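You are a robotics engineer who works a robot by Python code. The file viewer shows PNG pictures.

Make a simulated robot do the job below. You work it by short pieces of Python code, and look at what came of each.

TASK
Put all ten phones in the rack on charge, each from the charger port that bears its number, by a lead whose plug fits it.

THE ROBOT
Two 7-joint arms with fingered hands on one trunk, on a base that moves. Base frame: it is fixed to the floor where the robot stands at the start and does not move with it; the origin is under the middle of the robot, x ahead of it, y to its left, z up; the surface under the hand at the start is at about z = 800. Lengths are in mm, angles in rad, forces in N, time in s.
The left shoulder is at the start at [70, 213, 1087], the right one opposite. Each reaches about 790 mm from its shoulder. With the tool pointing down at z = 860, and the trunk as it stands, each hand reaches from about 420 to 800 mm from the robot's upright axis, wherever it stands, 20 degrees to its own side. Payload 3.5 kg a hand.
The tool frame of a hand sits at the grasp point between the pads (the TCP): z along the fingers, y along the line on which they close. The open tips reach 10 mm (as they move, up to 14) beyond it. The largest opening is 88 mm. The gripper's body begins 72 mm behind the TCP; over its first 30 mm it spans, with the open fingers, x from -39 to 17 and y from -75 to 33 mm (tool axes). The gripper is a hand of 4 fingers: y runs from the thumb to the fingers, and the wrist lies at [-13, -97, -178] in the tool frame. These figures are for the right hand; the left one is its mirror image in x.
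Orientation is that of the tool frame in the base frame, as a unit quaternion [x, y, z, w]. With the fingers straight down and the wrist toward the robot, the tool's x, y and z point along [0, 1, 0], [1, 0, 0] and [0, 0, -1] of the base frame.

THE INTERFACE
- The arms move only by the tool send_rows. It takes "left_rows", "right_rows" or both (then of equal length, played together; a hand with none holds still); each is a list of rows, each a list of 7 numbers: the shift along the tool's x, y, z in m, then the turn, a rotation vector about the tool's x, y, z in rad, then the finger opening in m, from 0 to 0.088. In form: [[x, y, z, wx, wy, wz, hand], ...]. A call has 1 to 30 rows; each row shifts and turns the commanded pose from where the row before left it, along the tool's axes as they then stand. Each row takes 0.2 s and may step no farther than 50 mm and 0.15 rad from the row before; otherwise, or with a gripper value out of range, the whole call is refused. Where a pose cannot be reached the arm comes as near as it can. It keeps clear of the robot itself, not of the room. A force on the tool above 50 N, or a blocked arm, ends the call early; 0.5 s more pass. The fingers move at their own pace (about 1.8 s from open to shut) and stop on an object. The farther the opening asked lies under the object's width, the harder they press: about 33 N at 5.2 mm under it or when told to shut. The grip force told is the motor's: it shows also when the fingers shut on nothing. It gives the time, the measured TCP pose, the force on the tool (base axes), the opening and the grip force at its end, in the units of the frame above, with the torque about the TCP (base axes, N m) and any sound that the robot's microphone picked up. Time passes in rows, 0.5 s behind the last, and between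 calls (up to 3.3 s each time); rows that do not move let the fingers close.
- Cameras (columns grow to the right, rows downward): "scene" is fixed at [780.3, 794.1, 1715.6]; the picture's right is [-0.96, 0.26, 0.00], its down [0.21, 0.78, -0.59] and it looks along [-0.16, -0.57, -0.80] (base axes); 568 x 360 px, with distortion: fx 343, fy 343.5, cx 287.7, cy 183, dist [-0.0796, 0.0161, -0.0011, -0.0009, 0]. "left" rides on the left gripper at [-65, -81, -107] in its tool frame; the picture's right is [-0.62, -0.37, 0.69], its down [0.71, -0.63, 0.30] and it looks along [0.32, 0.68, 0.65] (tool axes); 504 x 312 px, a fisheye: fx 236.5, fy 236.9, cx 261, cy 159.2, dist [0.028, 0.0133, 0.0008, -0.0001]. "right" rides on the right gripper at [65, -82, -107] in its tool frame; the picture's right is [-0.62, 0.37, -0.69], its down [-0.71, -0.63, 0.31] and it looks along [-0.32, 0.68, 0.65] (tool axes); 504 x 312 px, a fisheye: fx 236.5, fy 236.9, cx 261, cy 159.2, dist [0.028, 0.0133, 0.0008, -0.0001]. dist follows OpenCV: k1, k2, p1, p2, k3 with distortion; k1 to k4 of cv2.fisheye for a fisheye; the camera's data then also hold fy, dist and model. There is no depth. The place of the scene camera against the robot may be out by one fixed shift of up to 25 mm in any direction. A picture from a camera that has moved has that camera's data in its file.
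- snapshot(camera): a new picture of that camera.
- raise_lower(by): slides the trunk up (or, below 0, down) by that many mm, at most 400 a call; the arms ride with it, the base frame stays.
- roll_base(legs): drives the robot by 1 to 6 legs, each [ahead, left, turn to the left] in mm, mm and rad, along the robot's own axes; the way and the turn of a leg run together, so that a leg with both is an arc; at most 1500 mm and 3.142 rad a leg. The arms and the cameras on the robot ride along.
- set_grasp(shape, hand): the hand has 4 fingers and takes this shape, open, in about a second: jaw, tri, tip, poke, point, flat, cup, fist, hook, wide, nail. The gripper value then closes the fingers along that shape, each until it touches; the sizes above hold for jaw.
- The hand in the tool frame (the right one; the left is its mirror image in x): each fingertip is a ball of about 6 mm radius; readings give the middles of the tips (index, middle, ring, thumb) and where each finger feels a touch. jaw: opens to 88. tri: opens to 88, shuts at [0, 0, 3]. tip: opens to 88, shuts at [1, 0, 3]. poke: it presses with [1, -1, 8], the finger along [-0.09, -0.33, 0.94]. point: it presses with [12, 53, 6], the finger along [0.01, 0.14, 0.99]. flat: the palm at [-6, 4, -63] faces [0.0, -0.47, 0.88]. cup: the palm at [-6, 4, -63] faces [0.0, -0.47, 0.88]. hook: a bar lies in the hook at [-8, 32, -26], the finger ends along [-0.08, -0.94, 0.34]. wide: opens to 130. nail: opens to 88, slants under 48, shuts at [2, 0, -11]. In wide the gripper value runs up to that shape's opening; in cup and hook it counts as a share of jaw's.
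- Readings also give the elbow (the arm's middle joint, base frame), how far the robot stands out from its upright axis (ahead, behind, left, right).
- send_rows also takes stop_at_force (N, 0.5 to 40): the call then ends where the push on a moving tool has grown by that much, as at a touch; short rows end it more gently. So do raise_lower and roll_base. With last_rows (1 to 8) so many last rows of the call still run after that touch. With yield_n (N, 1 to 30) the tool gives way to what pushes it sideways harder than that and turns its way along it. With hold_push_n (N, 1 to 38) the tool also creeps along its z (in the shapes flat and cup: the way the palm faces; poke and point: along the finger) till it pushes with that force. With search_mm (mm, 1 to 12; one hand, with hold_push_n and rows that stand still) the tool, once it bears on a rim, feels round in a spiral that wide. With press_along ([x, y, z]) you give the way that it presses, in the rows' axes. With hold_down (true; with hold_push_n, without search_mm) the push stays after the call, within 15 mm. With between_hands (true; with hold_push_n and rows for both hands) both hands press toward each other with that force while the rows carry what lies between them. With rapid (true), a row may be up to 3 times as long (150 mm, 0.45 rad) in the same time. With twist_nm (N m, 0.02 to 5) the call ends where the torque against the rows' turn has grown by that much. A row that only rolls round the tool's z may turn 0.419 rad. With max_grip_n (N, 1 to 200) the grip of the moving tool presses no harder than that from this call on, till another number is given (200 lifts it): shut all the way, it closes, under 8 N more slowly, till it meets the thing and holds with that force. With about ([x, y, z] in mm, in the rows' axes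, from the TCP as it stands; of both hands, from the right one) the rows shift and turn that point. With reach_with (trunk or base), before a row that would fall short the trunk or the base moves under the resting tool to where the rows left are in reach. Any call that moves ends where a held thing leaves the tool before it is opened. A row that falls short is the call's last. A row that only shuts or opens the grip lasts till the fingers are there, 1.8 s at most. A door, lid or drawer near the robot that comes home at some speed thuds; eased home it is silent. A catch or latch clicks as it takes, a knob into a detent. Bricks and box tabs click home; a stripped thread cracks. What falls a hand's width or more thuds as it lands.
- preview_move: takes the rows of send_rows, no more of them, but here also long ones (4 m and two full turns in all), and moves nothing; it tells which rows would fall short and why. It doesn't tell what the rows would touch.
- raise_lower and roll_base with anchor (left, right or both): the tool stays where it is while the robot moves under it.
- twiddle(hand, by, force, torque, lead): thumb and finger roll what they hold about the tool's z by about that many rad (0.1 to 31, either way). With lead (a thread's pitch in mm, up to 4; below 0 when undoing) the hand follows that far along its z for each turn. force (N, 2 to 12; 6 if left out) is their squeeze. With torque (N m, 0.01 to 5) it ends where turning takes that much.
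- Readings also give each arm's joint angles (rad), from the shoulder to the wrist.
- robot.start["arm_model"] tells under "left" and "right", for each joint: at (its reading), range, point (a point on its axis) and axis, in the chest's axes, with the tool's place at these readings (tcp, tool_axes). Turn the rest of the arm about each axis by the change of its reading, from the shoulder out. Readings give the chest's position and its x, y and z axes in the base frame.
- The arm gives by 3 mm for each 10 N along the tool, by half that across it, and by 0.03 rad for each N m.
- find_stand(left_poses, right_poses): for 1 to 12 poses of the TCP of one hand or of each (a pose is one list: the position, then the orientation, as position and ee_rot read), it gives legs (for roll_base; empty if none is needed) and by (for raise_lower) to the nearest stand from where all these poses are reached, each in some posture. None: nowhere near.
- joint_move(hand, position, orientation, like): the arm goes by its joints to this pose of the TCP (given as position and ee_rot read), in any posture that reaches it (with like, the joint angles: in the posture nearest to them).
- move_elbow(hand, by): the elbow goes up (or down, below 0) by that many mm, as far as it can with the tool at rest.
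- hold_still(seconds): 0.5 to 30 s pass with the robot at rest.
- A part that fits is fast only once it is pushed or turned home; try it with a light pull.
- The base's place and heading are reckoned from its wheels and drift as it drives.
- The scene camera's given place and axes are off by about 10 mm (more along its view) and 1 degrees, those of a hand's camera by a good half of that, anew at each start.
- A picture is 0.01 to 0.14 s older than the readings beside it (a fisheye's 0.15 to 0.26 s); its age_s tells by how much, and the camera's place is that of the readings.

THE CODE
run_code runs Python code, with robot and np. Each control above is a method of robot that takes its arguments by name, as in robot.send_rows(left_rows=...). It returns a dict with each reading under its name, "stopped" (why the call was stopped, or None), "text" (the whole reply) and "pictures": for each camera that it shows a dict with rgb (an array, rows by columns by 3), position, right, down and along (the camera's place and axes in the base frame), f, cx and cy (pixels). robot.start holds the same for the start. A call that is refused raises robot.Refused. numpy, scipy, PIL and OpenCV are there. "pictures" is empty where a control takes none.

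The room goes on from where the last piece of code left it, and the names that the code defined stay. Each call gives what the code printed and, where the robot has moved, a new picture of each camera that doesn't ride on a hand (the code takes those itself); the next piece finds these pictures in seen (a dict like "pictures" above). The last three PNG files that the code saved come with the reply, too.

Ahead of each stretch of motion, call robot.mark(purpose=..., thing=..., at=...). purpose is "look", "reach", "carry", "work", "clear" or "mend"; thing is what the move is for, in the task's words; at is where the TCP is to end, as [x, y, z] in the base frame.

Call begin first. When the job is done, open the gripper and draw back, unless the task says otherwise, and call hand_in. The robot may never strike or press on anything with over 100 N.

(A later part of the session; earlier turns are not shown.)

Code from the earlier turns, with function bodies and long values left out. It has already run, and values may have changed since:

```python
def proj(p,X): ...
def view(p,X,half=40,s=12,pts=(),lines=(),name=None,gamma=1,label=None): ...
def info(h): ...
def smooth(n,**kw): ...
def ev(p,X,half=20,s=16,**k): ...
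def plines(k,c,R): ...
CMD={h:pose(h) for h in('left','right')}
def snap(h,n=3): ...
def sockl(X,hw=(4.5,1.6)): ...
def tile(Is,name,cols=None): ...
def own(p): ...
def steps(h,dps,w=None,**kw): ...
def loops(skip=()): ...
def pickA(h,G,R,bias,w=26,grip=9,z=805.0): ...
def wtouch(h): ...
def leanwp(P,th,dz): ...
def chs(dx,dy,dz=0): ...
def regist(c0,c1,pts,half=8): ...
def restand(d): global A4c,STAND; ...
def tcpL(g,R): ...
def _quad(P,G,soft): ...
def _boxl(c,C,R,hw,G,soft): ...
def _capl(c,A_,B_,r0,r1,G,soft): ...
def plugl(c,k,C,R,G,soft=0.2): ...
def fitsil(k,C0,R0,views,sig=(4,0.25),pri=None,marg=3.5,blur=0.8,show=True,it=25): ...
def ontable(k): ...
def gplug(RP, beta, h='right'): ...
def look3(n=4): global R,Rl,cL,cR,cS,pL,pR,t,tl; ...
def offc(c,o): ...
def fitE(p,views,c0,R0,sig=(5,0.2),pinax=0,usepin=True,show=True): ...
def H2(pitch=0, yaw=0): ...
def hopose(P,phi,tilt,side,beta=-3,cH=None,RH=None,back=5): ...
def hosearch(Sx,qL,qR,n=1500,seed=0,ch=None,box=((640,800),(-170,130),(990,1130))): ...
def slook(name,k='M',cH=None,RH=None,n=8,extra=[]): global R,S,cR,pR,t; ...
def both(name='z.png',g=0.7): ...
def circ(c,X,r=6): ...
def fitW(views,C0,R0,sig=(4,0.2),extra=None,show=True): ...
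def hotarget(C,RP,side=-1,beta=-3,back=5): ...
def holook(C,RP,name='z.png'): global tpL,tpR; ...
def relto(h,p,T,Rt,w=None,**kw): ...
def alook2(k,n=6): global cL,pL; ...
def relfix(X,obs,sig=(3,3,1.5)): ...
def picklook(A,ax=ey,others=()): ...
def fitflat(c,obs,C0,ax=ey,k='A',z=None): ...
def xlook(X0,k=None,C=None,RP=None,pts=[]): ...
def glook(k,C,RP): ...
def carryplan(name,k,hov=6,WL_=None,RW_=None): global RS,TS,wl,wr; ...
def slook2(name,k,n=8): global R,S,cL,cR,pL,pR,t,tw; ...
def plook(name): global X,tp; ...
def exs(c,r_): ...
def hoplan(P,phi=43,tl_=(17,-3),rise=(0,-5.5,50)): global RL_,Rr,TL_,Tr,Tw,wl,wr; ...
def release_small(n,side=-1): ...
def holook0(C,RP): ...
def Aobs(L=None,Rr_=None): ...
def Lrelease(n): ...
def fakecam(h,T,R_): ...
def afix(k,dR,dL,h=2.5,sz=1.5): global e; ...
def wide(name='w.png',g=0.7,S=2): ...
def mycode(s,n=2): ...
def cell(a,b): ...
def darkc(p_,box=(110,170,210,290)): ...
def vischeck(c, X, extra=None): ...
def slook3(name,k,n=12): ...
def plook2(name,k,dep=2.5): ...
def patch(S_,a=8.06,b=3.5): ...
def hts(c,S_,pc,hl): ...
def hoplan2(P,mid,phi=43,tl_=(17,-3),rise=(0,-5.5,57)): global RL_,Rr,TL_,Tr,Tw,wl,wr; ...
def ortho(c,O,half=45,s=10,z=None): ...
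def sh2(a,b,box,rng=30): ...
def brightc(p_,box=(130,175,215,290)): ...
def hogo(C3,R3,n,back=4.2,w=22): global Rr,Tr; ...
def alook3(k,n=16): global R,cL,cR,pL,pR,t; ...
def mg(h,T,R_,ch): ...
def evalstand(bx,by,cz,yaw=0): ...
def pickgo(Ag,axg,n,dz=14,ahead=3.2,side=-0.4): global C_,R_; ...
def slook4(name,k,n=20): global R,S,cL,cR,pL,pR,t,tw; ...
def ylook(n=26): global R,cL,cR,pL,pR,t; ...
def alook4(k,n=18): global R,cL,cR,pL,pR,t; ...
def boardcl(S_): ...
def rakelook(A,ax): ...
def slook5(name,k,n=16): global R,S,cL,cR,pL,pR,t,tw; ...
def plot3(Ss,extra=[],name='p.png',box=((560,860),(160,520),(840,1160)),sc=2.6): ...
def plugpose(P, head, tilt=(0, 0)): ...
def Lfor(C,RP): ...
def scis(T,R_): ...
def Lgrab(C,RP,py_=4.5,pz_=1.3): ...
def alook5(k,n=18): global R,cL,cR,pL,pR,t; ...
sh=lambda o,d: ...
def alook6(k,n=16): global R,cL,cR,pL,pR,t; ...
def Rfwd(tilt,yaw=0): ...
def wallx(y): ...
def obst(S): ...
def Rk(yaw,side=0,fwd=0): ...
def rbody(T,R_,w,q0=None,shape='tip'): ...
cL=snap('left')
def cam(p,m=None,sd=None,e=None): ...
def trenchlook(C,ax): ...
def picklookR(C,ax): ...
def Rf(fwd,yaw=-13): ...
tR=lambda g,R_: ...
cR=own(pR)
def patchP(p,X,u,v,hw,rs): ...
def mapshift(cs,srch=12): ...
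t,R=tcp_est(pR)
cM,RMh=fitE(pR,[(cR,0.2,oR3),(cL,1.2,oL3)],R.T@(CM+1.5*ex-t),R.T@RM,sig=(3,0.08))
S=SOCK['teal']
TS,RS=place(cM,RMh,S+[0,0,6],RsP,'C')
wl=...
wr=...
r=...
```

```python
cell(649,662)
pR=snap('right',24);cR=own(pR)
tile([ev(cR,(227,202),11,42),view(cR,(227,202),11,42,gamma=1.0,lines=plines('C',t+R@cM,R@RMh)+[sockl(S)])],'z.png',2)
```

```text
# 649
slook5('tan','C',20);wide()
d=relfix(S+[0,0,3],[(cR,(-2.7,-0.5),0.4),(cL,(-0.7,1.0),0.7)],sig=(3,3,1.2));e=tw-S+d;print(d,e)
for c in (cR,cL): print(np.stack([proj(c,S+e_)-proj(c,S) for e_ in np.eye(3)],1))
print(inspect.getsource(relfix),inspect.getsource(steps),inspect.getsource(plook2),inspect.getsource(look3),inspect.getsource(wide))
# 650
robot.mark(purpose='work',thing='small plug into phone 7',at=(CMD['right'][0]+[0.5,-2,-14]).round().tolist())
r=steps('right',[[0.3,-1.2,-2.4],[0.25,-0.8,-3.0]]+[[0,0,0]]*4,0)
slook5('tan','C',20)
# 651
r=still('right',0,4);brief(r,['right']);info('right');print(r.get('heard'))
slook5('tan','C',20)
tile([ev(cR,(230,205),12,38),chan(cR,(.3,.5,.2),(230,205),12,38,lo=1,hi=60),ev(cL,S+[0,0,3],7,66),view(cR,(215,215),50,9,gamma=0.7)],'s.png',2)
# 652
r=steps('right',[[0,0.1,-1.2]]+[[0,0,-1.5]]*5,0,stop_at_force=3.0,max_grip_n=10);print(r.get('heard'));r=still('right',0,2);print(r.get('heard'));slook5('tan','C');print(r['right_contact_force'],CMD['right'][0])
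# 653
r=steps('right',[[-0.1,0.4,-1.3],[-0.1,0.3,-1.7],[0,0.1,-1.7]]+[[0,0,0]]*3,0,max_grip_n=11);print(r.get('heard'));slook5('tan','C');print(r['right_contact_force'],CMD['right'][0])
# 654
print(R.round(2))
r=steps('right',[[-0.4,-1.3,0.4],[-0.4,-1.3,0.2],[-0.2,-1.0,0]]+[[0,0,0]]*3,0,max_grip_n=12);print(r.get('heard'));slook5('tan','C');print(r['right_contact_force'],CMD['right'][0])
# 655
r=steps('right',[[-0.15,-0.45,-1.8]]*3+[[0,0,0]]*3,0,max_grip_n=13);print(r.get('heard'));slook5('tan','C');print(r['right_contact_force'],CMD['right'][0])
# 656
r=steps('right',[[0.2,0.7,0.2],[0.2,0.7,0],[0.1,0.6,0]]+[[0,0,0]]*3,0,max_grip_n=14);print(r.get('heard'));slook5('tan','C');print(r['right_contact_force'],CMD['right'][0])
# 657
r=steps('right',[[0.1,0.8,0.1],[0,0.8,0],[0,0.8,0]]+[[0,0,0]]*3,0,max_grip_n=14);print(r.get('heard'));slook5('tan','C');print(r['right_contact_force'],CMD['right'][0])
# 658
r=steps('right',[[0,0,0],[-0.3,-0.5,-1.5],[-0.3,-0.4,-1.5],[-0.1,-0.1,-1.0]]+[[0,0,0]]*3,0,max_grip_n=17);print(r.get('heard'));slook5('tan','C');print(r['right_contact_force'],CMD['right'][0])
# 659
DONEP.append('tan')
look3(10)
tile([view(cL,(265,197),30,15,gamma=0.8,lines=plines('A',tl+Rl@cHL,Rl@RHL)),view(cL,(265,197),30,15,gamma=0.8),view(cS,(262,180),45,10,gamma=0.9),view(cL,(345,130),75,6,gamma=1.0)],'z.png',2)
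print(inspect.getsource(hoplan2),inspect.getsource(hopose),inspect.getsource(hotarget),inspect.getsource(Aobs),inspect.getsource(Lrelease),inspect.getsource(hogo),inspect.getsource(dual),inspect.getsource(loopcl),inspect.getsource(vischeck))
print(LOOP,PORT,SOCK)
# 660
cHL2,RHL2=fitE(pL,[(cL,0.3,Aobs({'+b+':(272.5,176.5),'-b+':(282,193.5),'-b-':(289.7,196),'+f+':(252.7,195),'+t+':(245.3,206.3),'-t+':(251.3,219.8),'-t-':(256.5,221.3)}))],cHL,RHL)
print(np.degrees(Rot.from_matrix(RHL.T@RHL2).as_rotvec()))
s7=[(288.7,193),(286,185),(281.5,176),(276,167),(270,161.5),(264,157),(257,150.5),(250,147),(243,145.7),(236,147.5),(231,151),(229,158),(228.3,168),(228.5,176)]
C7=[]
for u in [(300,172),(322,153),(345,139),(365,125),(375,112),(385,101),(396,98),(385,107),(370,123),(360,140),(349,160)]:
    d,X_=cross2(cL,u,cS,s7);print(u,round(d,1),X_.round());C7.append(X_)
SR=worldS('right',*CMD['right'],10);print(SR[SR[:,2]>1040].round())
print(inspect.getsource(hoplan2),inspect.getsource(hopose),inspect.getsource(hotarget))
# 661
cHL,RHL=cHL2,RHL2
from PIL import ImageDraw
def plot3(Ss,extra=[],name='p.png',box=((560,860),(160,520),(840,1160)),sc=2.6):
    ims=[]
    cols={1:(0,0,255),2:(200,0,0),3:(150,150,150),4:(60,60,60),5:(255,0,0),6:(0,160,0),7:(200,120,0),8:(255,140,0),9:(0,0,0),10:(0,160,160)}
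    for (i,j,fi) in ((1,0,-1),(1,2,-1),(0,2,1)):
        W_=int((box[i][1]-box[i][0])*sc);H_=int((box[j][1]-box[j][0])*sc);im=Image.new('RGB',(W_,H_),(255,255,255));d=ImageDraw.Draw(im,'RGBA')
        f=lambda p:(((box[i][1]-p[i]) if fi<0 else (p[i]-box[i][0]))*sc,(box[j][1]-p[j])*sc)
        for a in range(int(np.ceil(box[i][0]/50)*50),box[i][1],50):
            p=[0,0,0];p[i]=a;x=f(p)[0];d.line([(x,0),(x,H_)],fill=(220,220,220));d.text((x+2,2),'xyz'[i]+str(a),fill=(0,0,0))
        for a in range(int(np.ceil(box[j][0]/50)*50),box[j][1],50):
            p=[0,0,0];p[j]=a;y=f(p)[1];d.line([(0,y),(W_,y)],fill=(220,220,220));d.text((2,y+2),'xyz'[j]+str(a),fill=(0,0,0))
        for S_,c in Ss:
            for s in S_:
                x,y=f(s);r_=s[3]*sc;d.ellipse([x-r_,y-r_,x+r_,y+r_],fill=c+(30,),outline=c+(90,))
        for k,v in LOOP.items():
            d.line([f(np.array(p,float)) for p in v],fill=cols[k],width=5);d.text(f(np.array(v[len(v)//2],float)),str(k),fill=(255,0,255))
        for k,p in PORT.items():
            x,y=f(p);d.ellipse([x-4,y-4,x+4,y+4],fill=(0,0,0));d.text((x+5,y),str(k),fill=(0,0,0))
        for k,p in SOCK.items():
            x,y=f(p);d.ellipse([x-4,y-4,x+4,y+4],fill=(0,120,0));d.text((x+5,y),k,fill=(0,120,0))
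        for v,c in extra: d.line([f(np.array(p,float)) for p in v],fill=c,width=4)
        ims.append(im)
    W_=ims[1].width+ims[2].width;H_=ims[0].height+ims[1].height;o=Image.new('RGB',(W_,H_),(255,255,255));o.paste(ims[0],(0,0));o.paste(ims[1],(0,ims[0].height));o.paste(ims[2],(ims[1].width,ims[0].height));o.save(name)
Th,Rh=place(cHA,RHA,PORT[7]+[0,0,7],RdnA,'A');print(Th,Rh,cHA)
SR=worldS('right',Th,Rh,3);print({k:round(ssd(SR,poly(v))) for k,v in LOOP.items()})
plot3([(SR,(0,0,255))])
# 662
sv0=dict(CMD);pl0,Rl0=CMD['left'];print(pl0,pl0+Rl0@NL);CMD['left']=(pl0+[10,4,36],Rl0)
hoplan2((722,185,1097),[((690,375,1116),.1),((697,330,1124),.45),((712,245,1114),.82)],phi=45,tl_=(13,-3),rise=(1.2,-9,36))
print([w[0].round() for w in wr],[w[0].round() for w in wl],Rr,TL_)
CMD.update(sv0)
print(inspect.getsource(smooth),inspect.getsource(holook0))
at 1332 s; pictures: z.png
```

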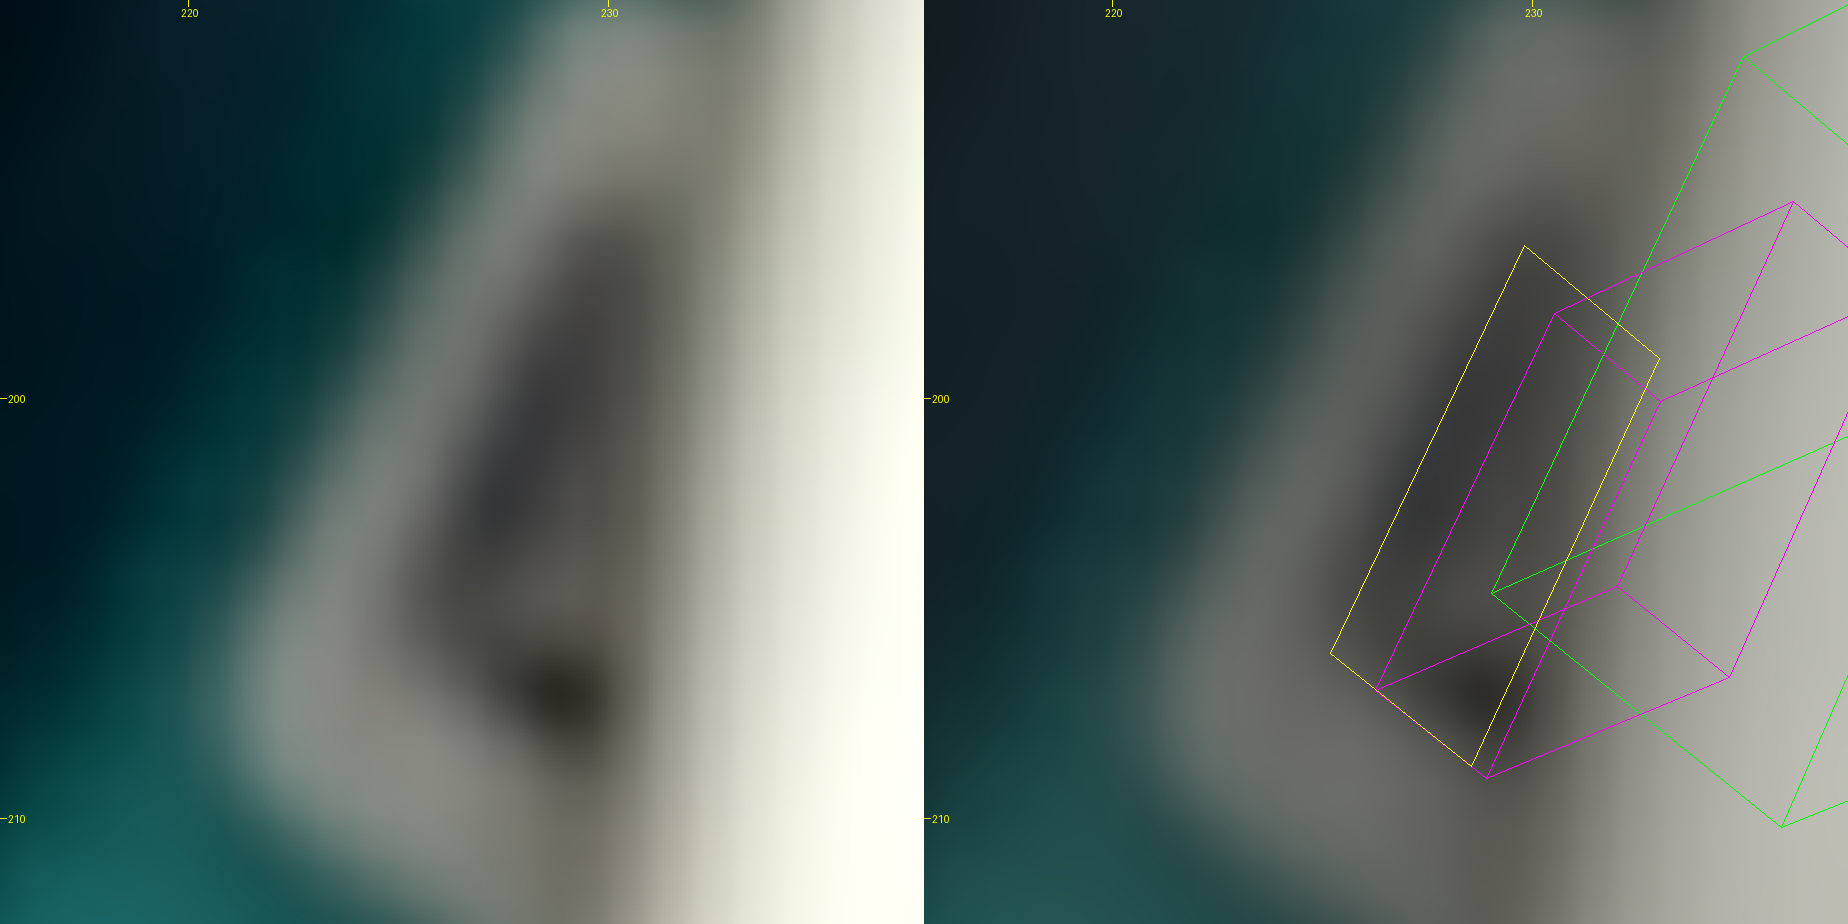

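```python
r=steps('right',[[-0.25,-0.4,-1.4],[-0.15,-0.3,-1.7],[-0.1,-0.2,-1.7]]+[[0,0,0]]*3,0,max_grip_n=13);print(r.get('heard'));slook5('teal','C');print(r['right_contact_force'],CMD['right'][0])
```

```text
t 1333.8 stopped=None
 right p=[812.8, 343.5, 988.8] F=[-0.07, -0.68, 5.63] w=8.8 g=13.0 q=[ 2.11 -0.05  0.54  1.16  0.56 -0.17 -0.04]
   touch [[0.8, 7.6, 3.0], None, None, [0.2, -3.6, 2.5]]
  tips [[1.7, 9.8, 3.2], [0.3, -8.0, 2.1]] mid [814.  344.6 986.3] touch [[0.8, 7.6, 3.0], None, None, [0.2, -3.6, 2.5]]
None
tip-sock [-0.1 -1.8 -2.7] rot [ 0.  -0.2 -0.3] sock px [230.1 200.9] [330.7 184.7]
[0.3, -1.0, 6.7] [810.7 343.9 986.2]
at 1334 s; pictures: scene, z.png
```

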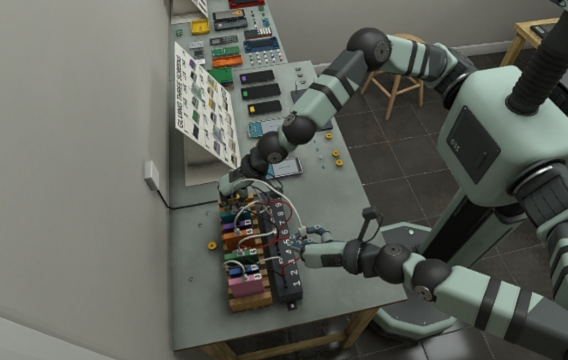

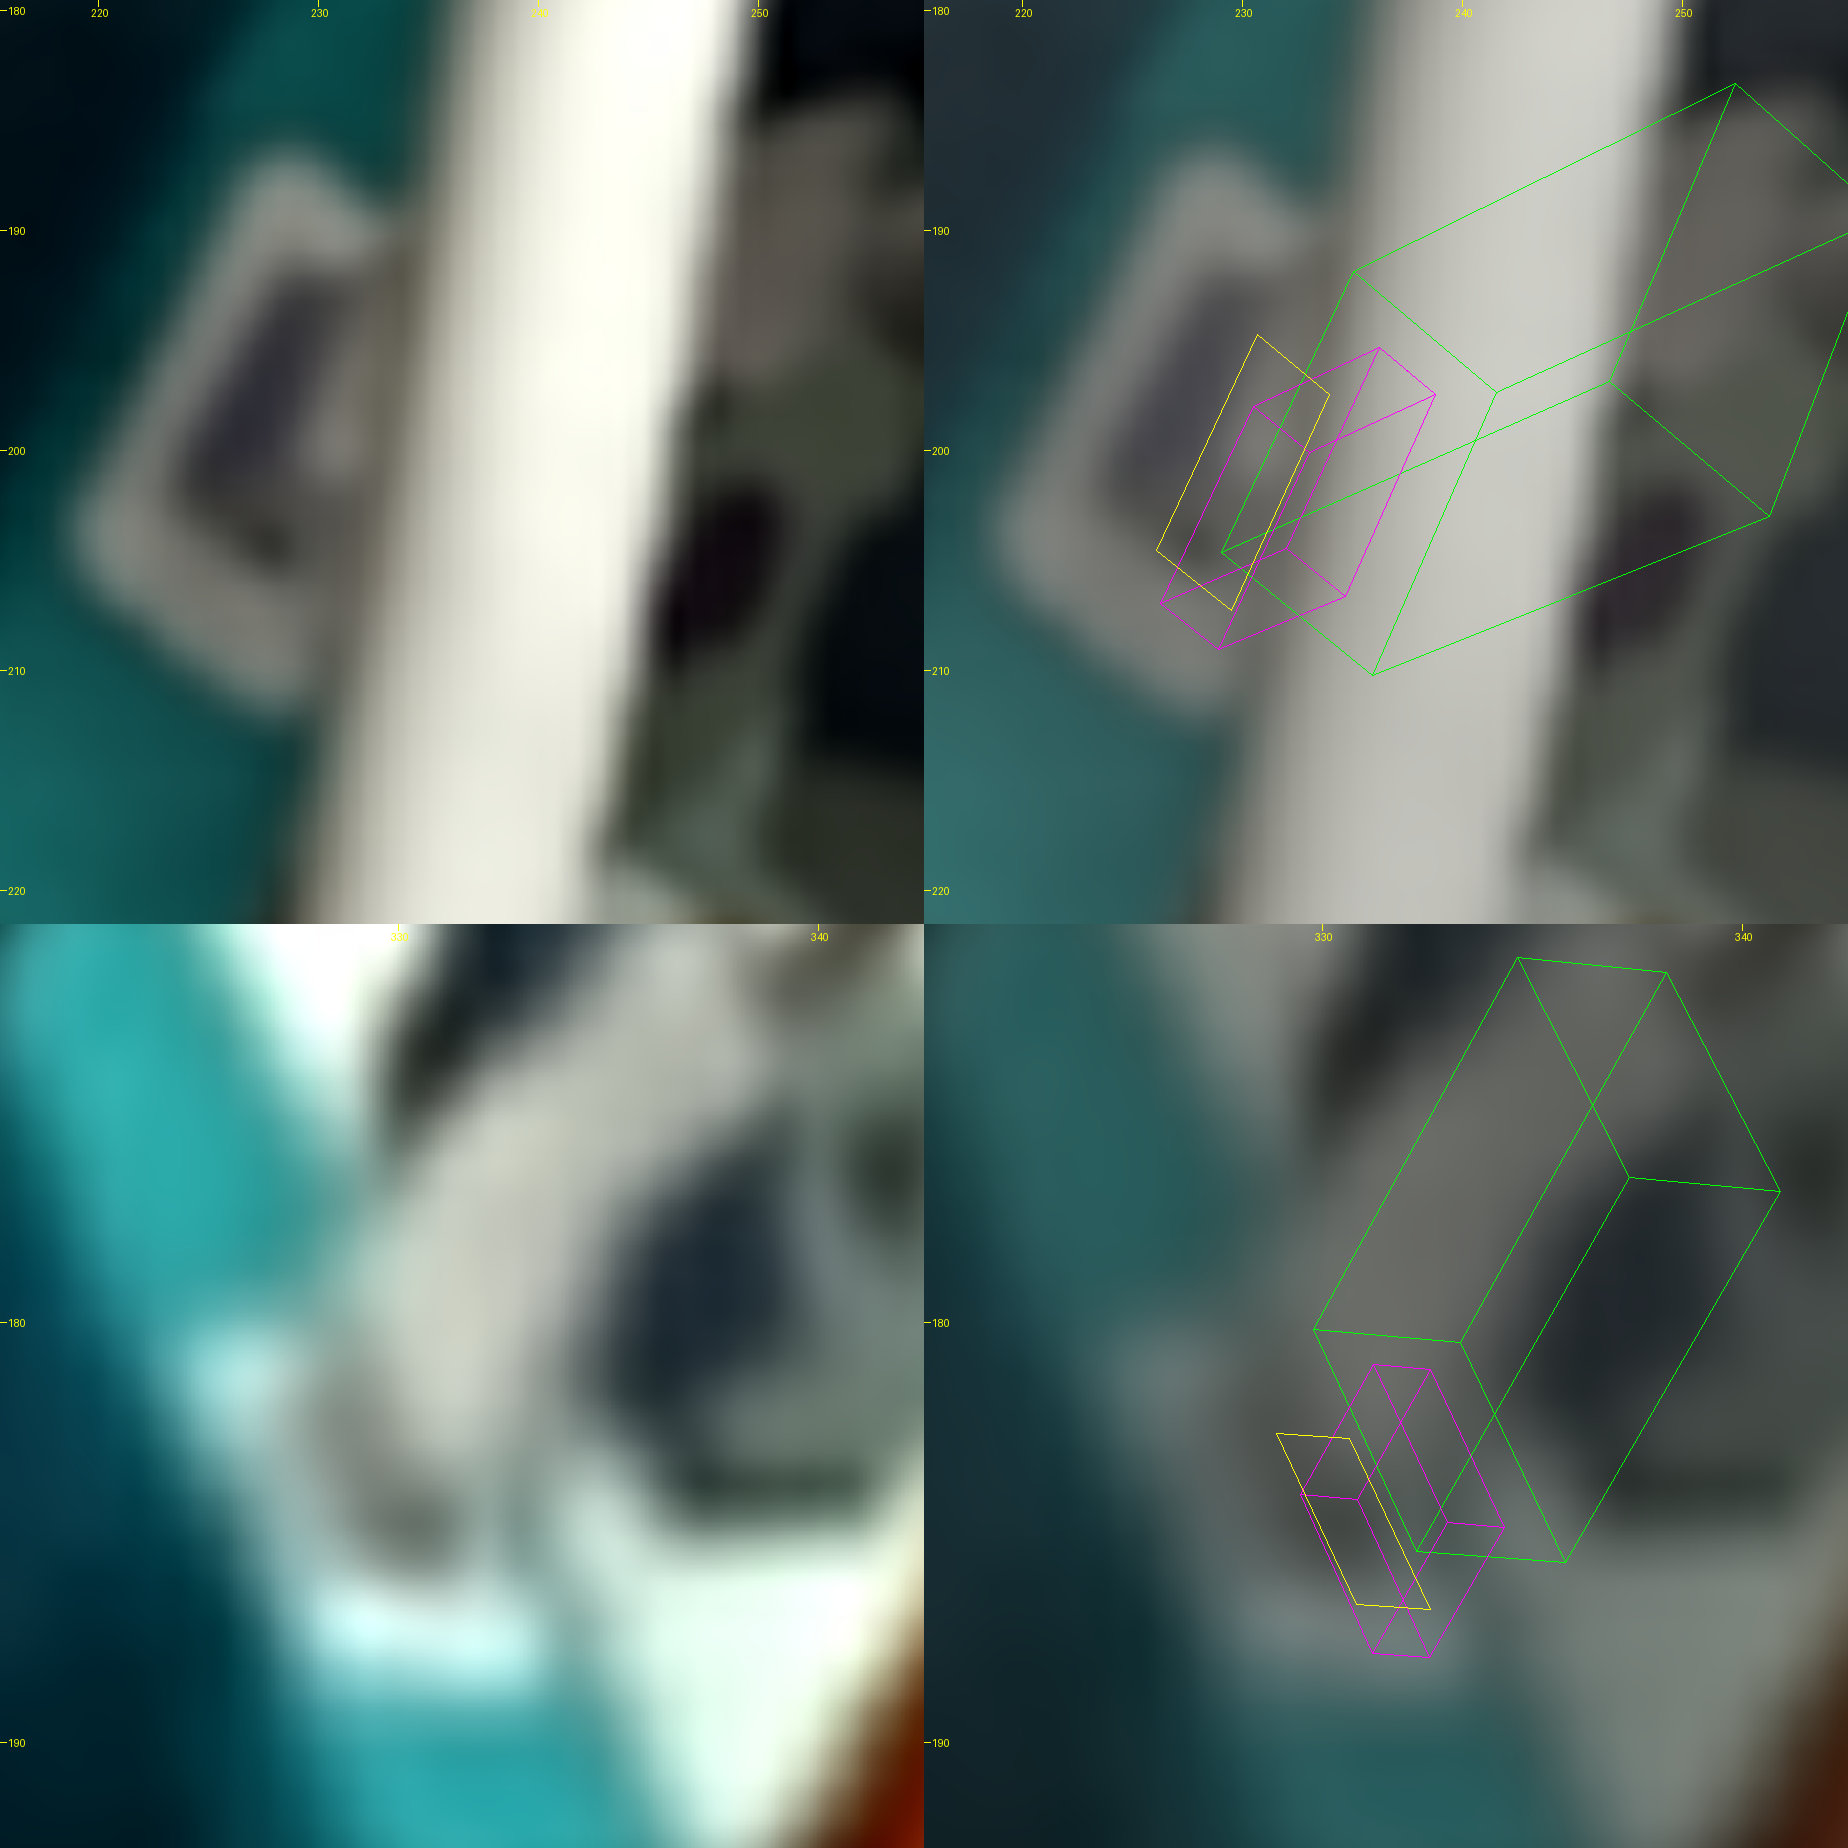

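```python
r=steps('right',[[0,1.3,0.5],[0,1.3,0.3],[0,1.2,0]]+[[0,0,0]]*3,0,max_grip_n=14);print(r.get('heard'));slook5('teal','C');print(r['right_contact_force'],CMD['right'][0])
```

```text
t 1335.1 stopped=None
 right p=[812.0, 345.9, 989.5] F=[-0.15, -0.81, 6.53] w=9.2 g=14.0 q=[ 2.1  -0.06  0.54  1.15  0.56 -0.17 -0.04]
   touch [[1.1, 8.2, 3.7], None, None, [0.1, -4.6, 2.7]]
  tips [[0.8, 11.1, 2.7], [-0.5, -7.7, 1.6]] mid [813.9 346.  987.5] touch [[1.1, 8.2, 3.7], None, None, [0.1, -4.6, 2.7]]
None
tip-sock [-0.6  0.8 -1.3] rot [ 0.  -0.2 -0.3] sock px [231.9 203. ] [330.7 184.7]
[0.1, -1.5, 5.7] [810.7 347.7 987. ]
at 1335 s; pictures: scene, z.png
```

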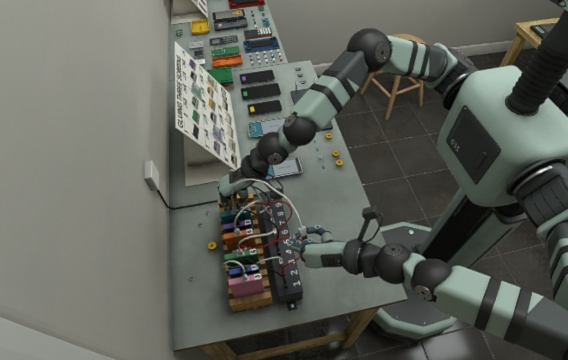

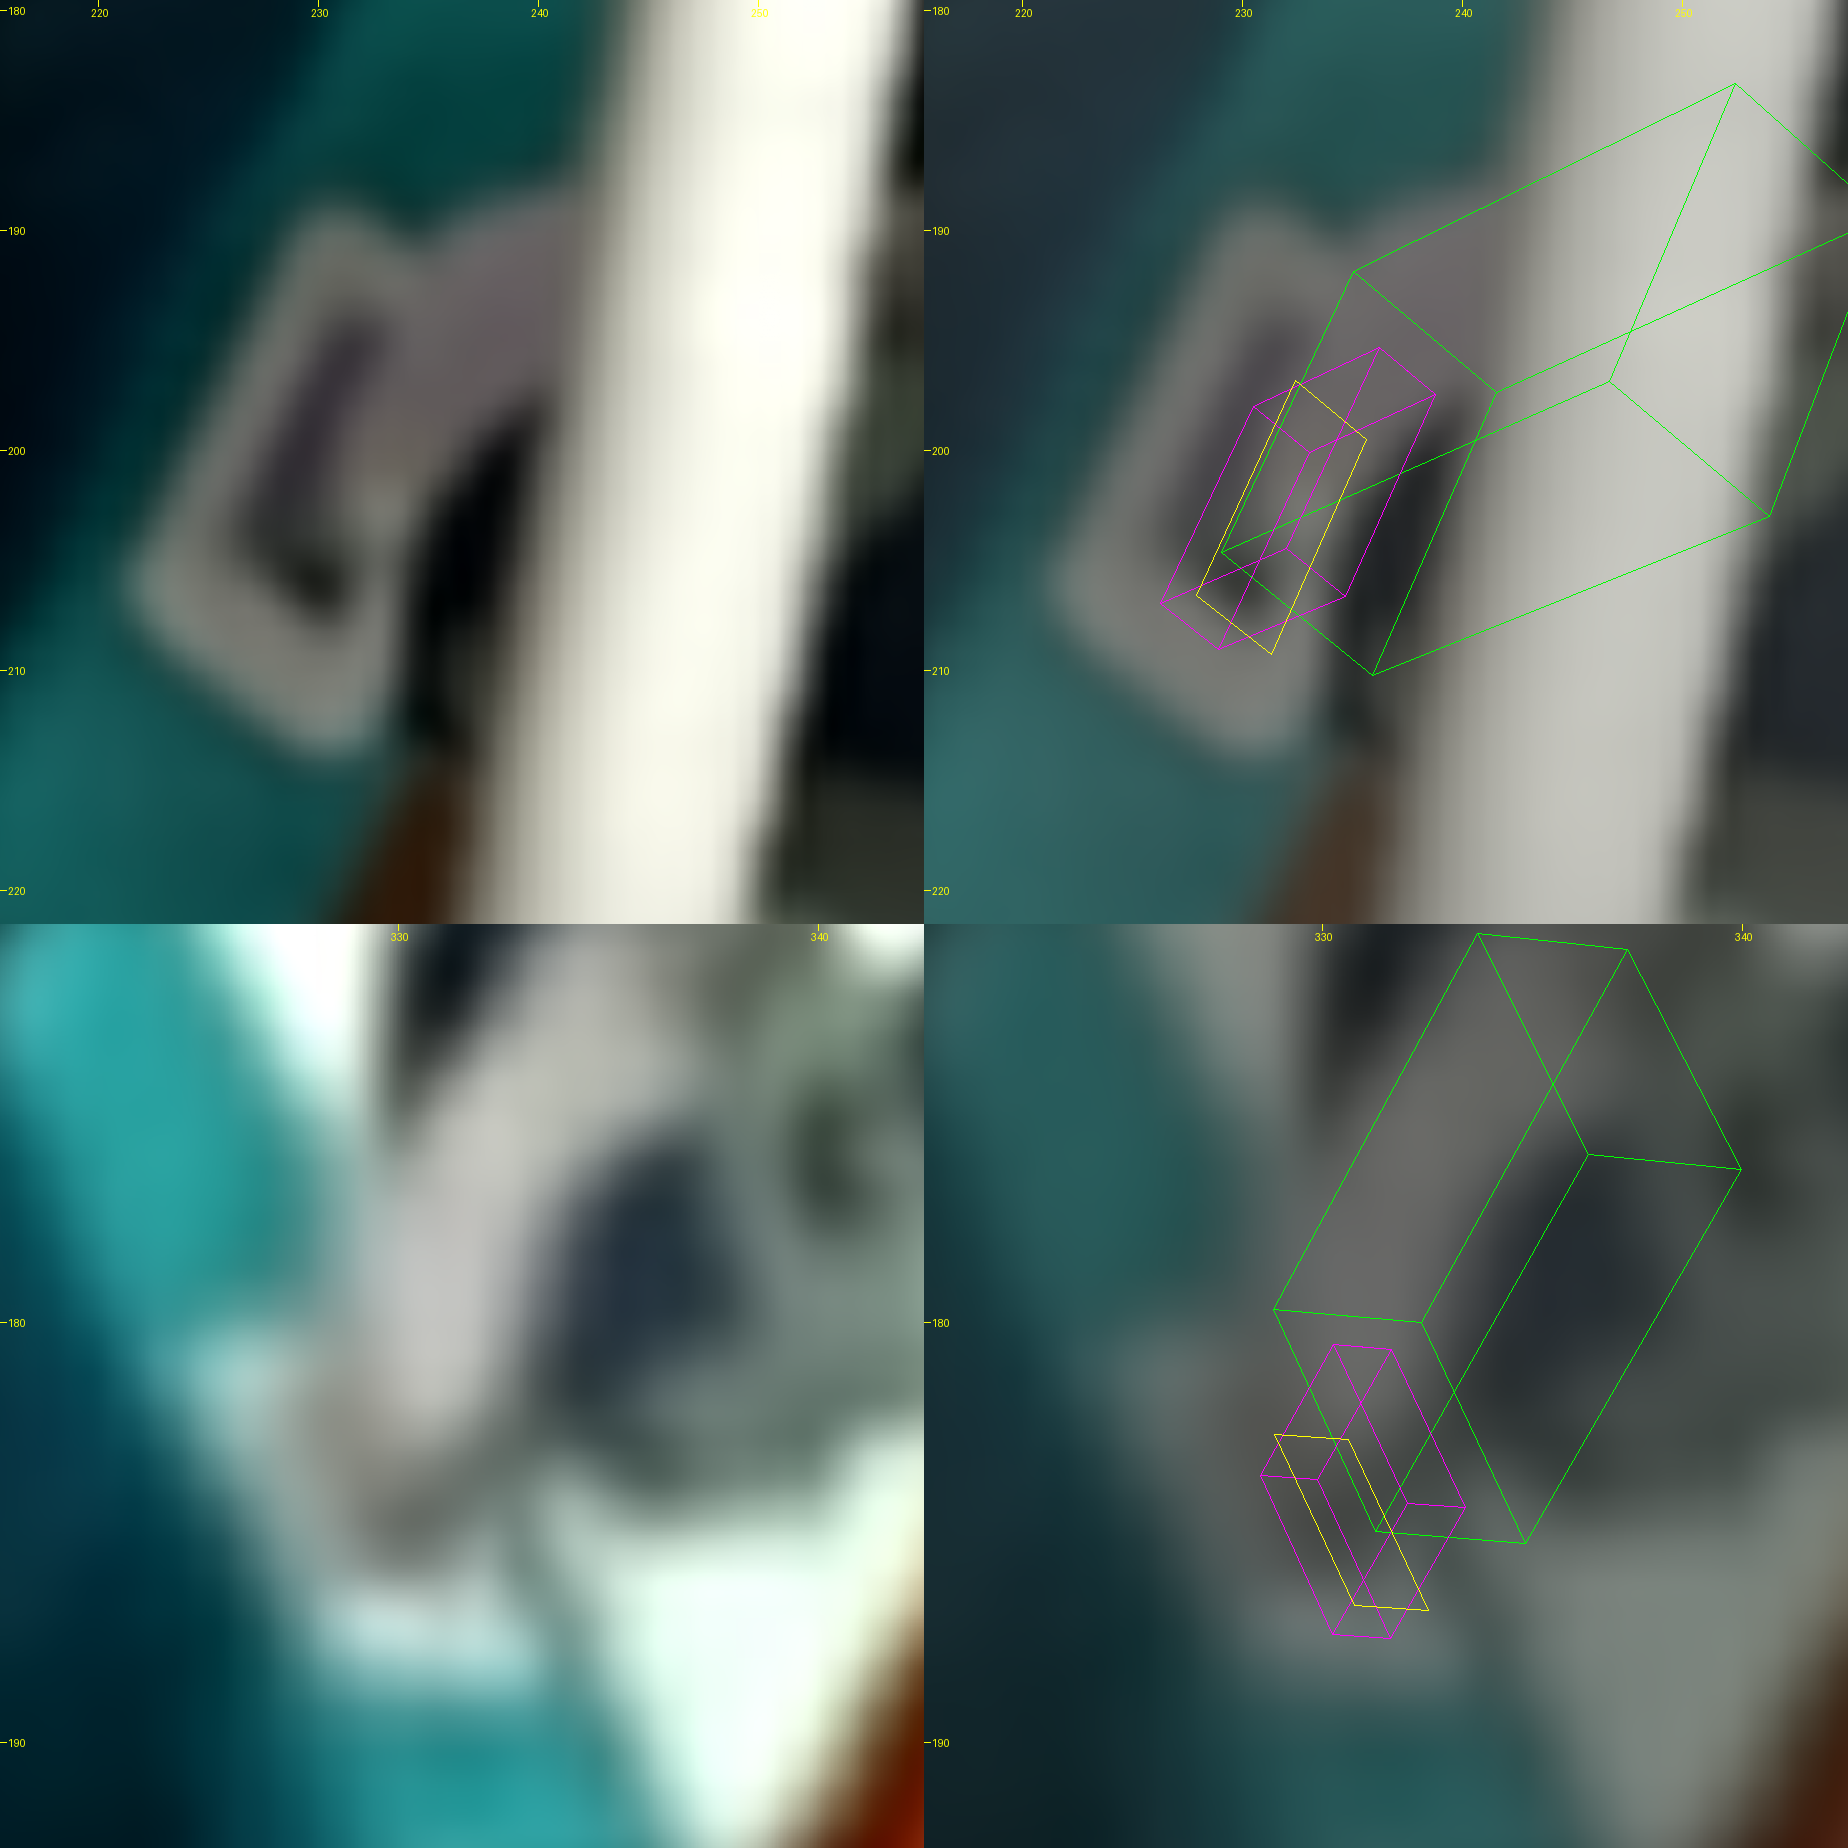

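```python
robot.mark(purpose='mend',thing='small plug on the rim of phone 10\'s socket',at=[810,346,990])
r=steps('right',[[-0.1,-0.2,1.5],[-0.3,-0.5,1.4],[-0.5,-0.5,0.4]]+[[0,0,0]]*3,0,max_grip_n=14);print(r.get('heard'));slook5('teal','C',24);print(r['right_contact_force'],CMD['right'][0])
tile([ev(cR,(228,201),13,36),view(cR,(228,201),13,36,gamma=1.0,lines=plines('C',t+R@cM,R@RMh)+[sockl(S)])],'s.png',2)
```

```text
t 1336.4 stopped=None
 right p=[811.5, 345.7, 990.5] F=[0.85, -0.31, 1.99] w=9.1 g=13.9 q=[ 2.11 -0.05  0.54  1.16  0.56 -0.18 -0.04]
   touch [[0.5, 8.1, 3.4], None, None, [0.3, -4.5, 2.4]]
  tips [[0.8, 11.1, 2.7], [0.9, -8.4, 2.2]] mid [813.1 346.6 988.2] touch [[0.5, 8.1, 3.4], None, None, [0.3, -4.5, 2.4]]
None
tip-sock [-1.   0.7 -0.2] rot [-0.  -0.1 -0.2] sock px [231.  202.8] [330.9 184.9]
[1.7, -0.8, 2.3] [809.8 346.5 990.3]
at 1336 s; pictures: scene, z.png, s.png
```

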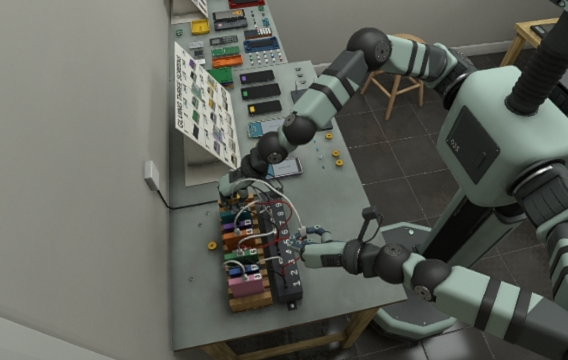

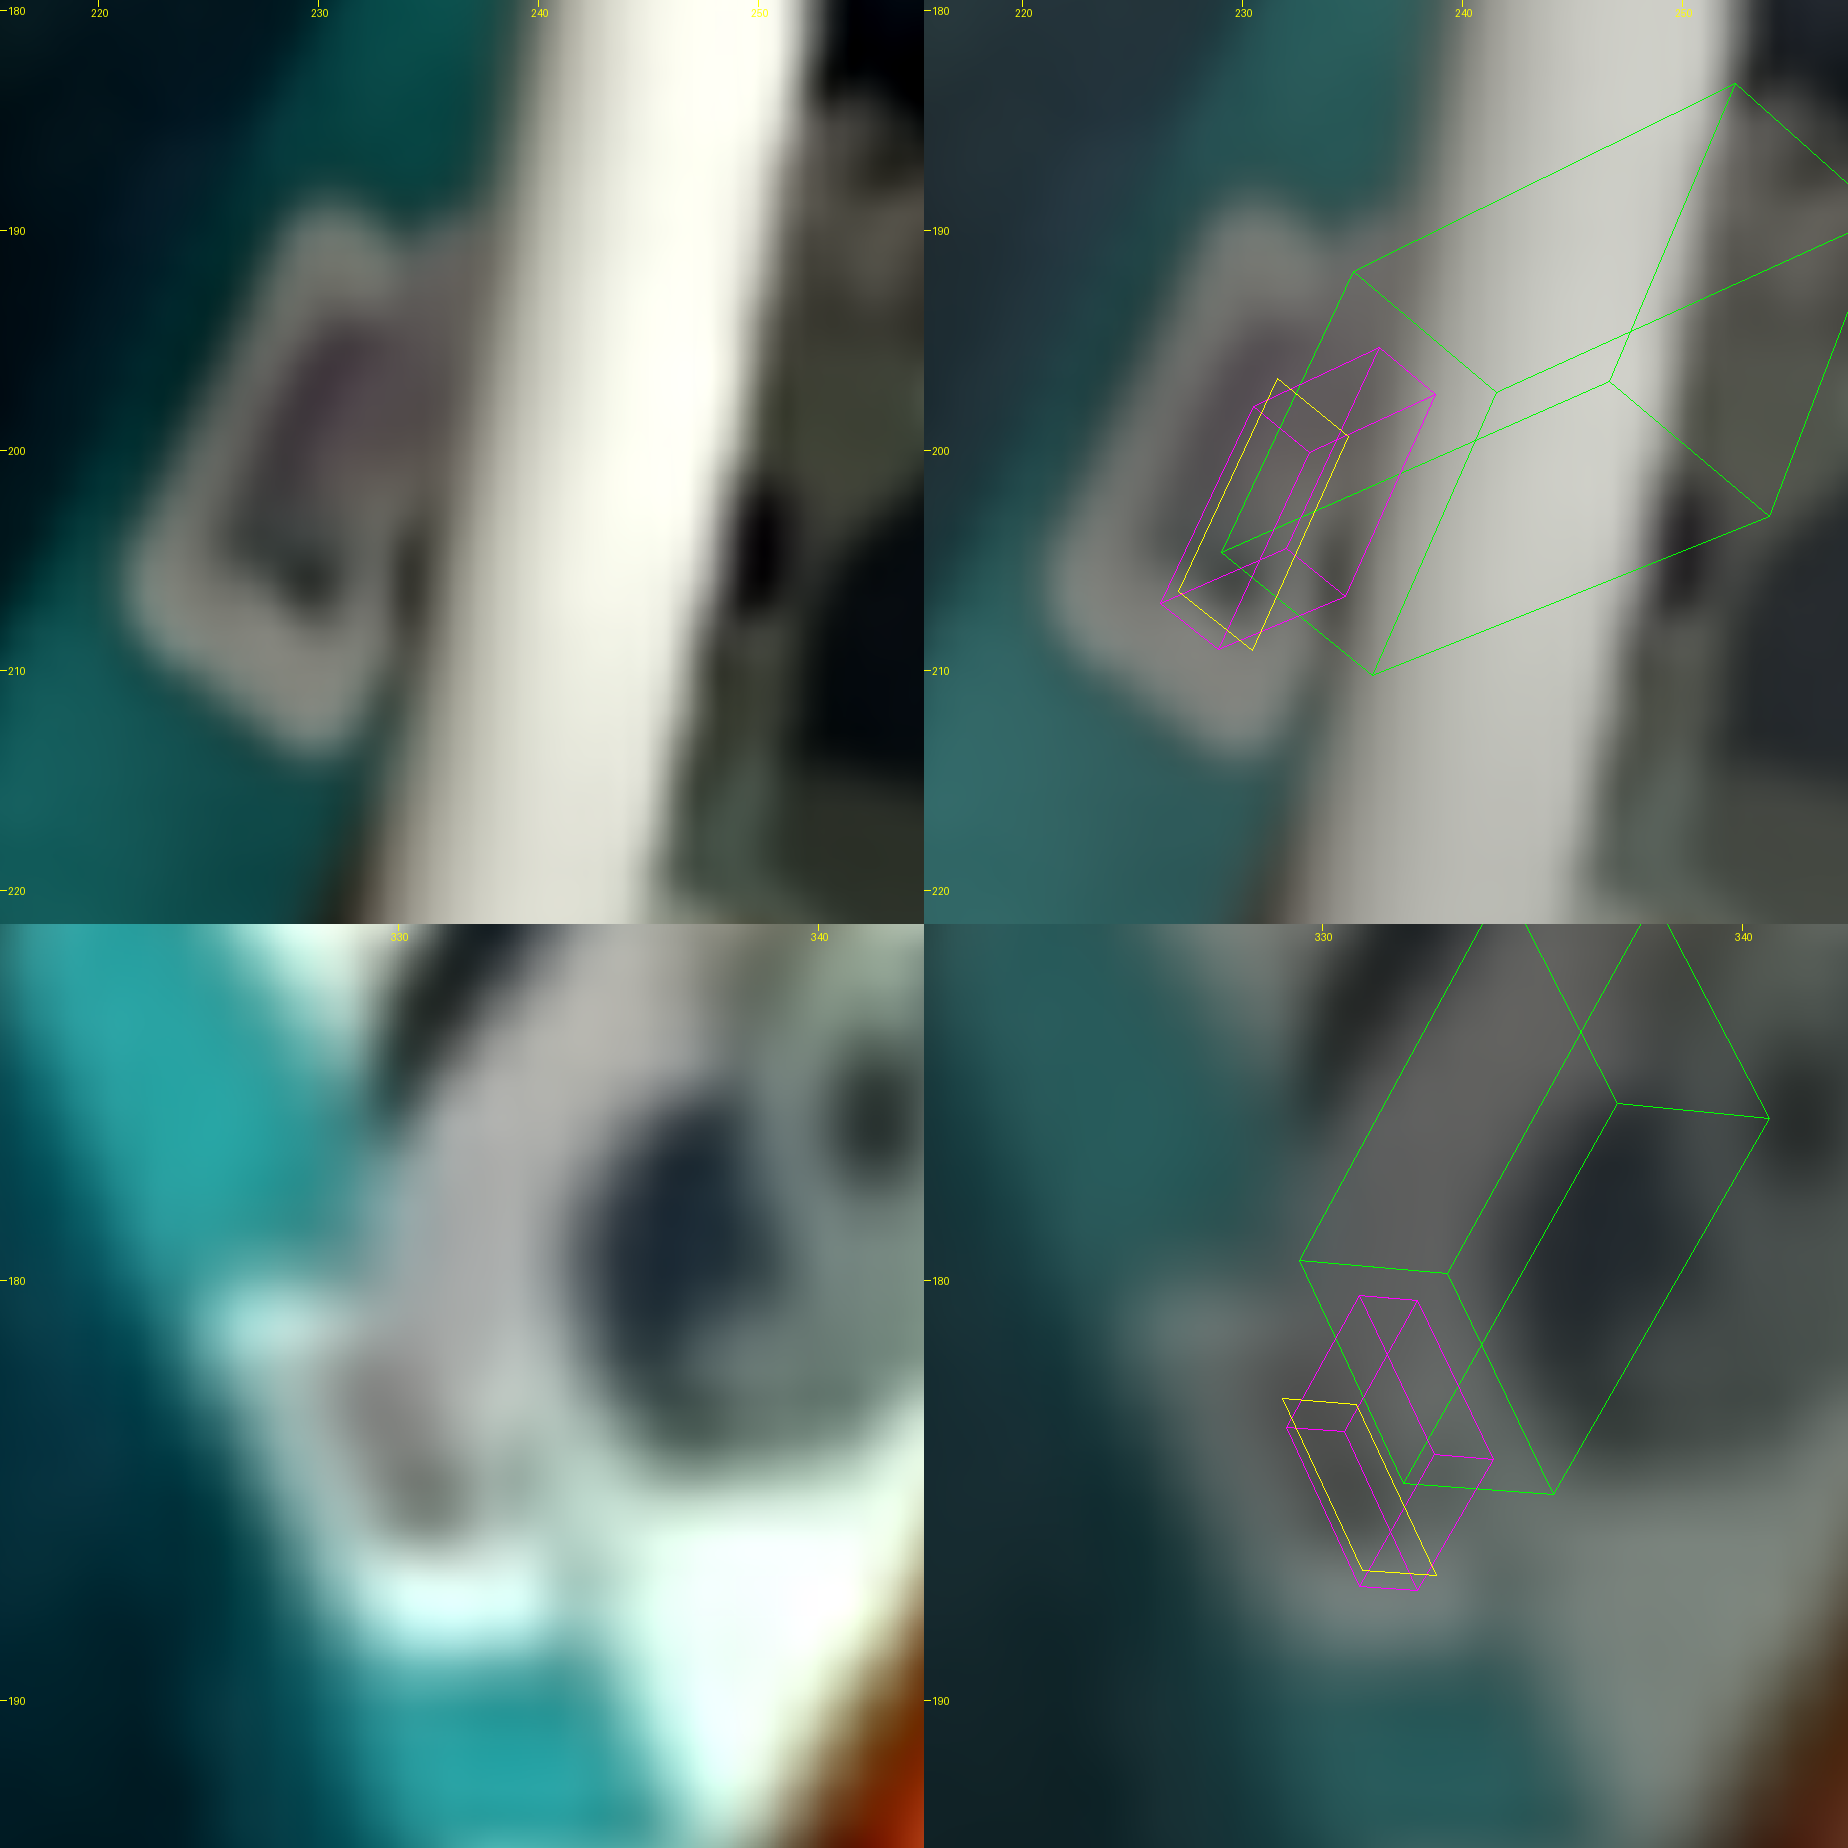

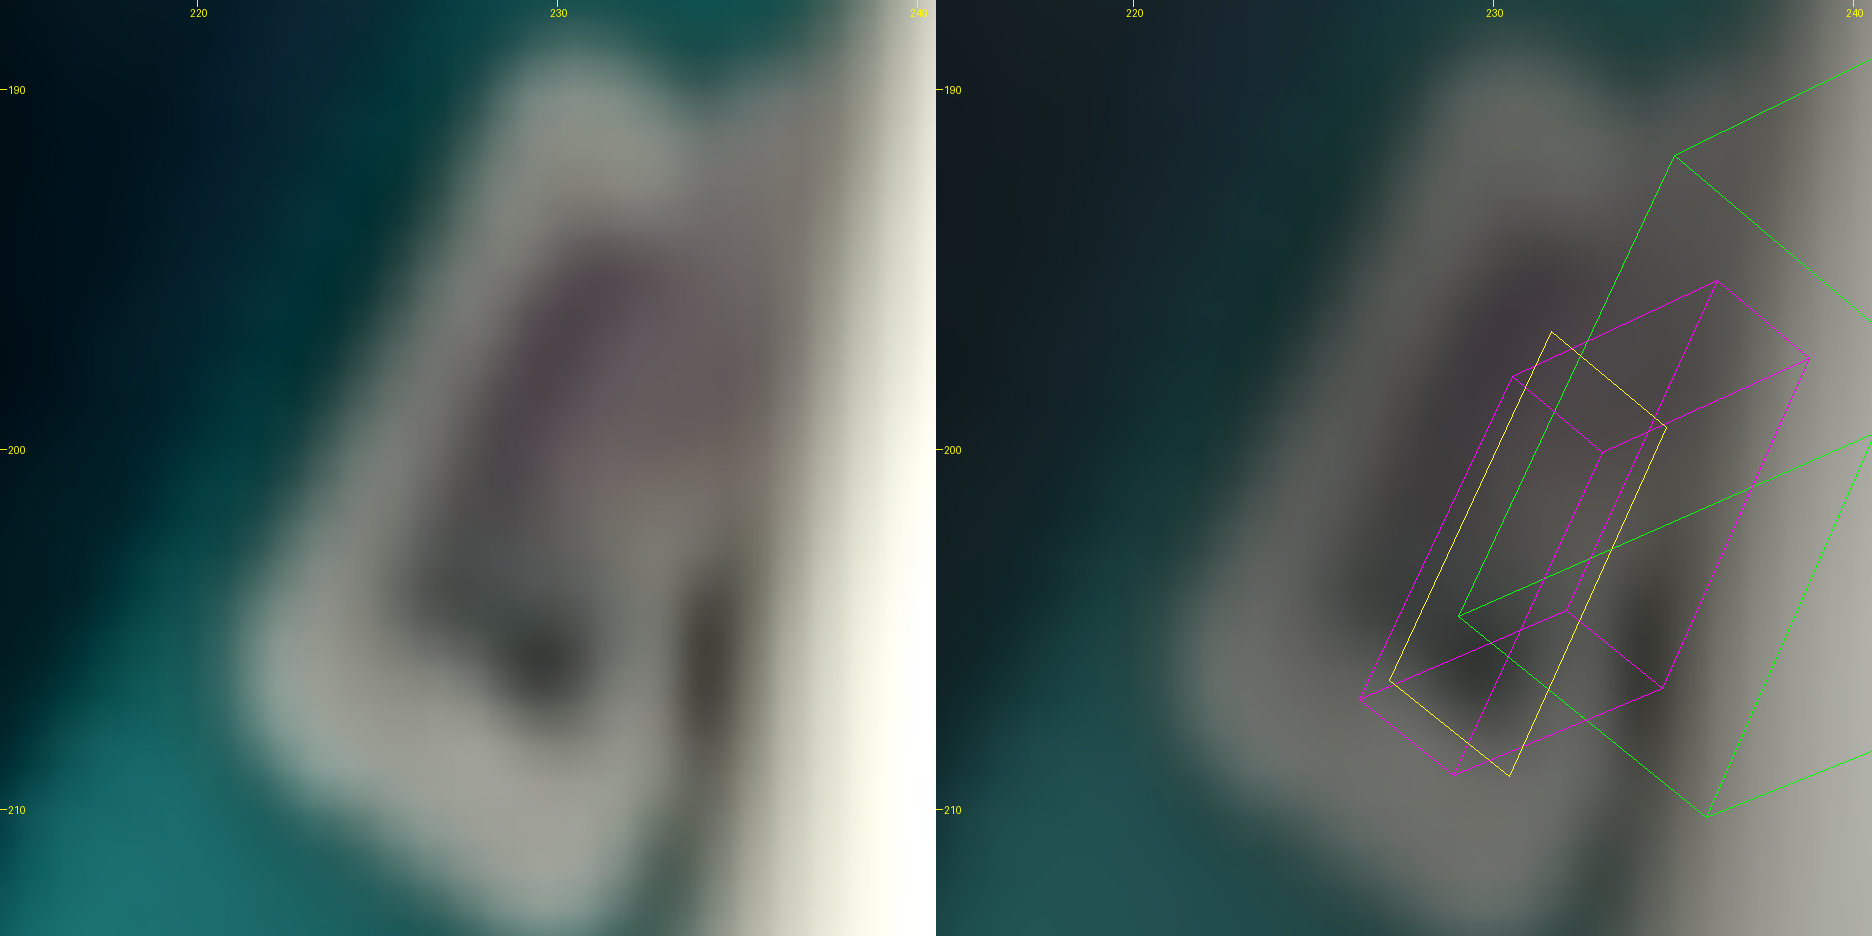

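```python
robot.mark(purpose='work',thing='small plug into phone 10',at=[812,348,982])
r=steps('right',[[0.3,1.3,0],[0.2,1.1,-0.5],[0.1,0.6,-1.3],[0,0,-1.5]]+[[0,0,0]]*3,0,max_grip_n=14);print(r.get('heard'));slook5('teal','C',20);print(r['right_contact_force'],CMD['right'][0])
```

```text
t 1337.9 stopped=None
 right p=[812.3, 348.7, 990.1] F=[0.17, -0.79, 6.15] w=9.3 g=13.7 q=[ 2.1  -0.06  0.55  1.15  0.56 -0.18 -0.04]
   touch [[0.7, 7.5, 2.6], None, None, [-0.4, -3.9, 2.5]]
  tips [[0.8, 11.1, 2.7], [0.9, -8.4, 2.2]] mid [813.9 349.6 987.8] touch [[0.7, 7.5, 2.6], None, None, [-0.4, -3.9, 2.5]]
None
tip-sock [-0.4  3.5 -1.1] rot [-0.1 -0.4 -0.2] sock px [234.5 205.4] [330.7 184.7]
[-0.6, 0.3, 6.2] [810.4 349.5 987. ]
at 1338 s; pictures: scene, z.png
```

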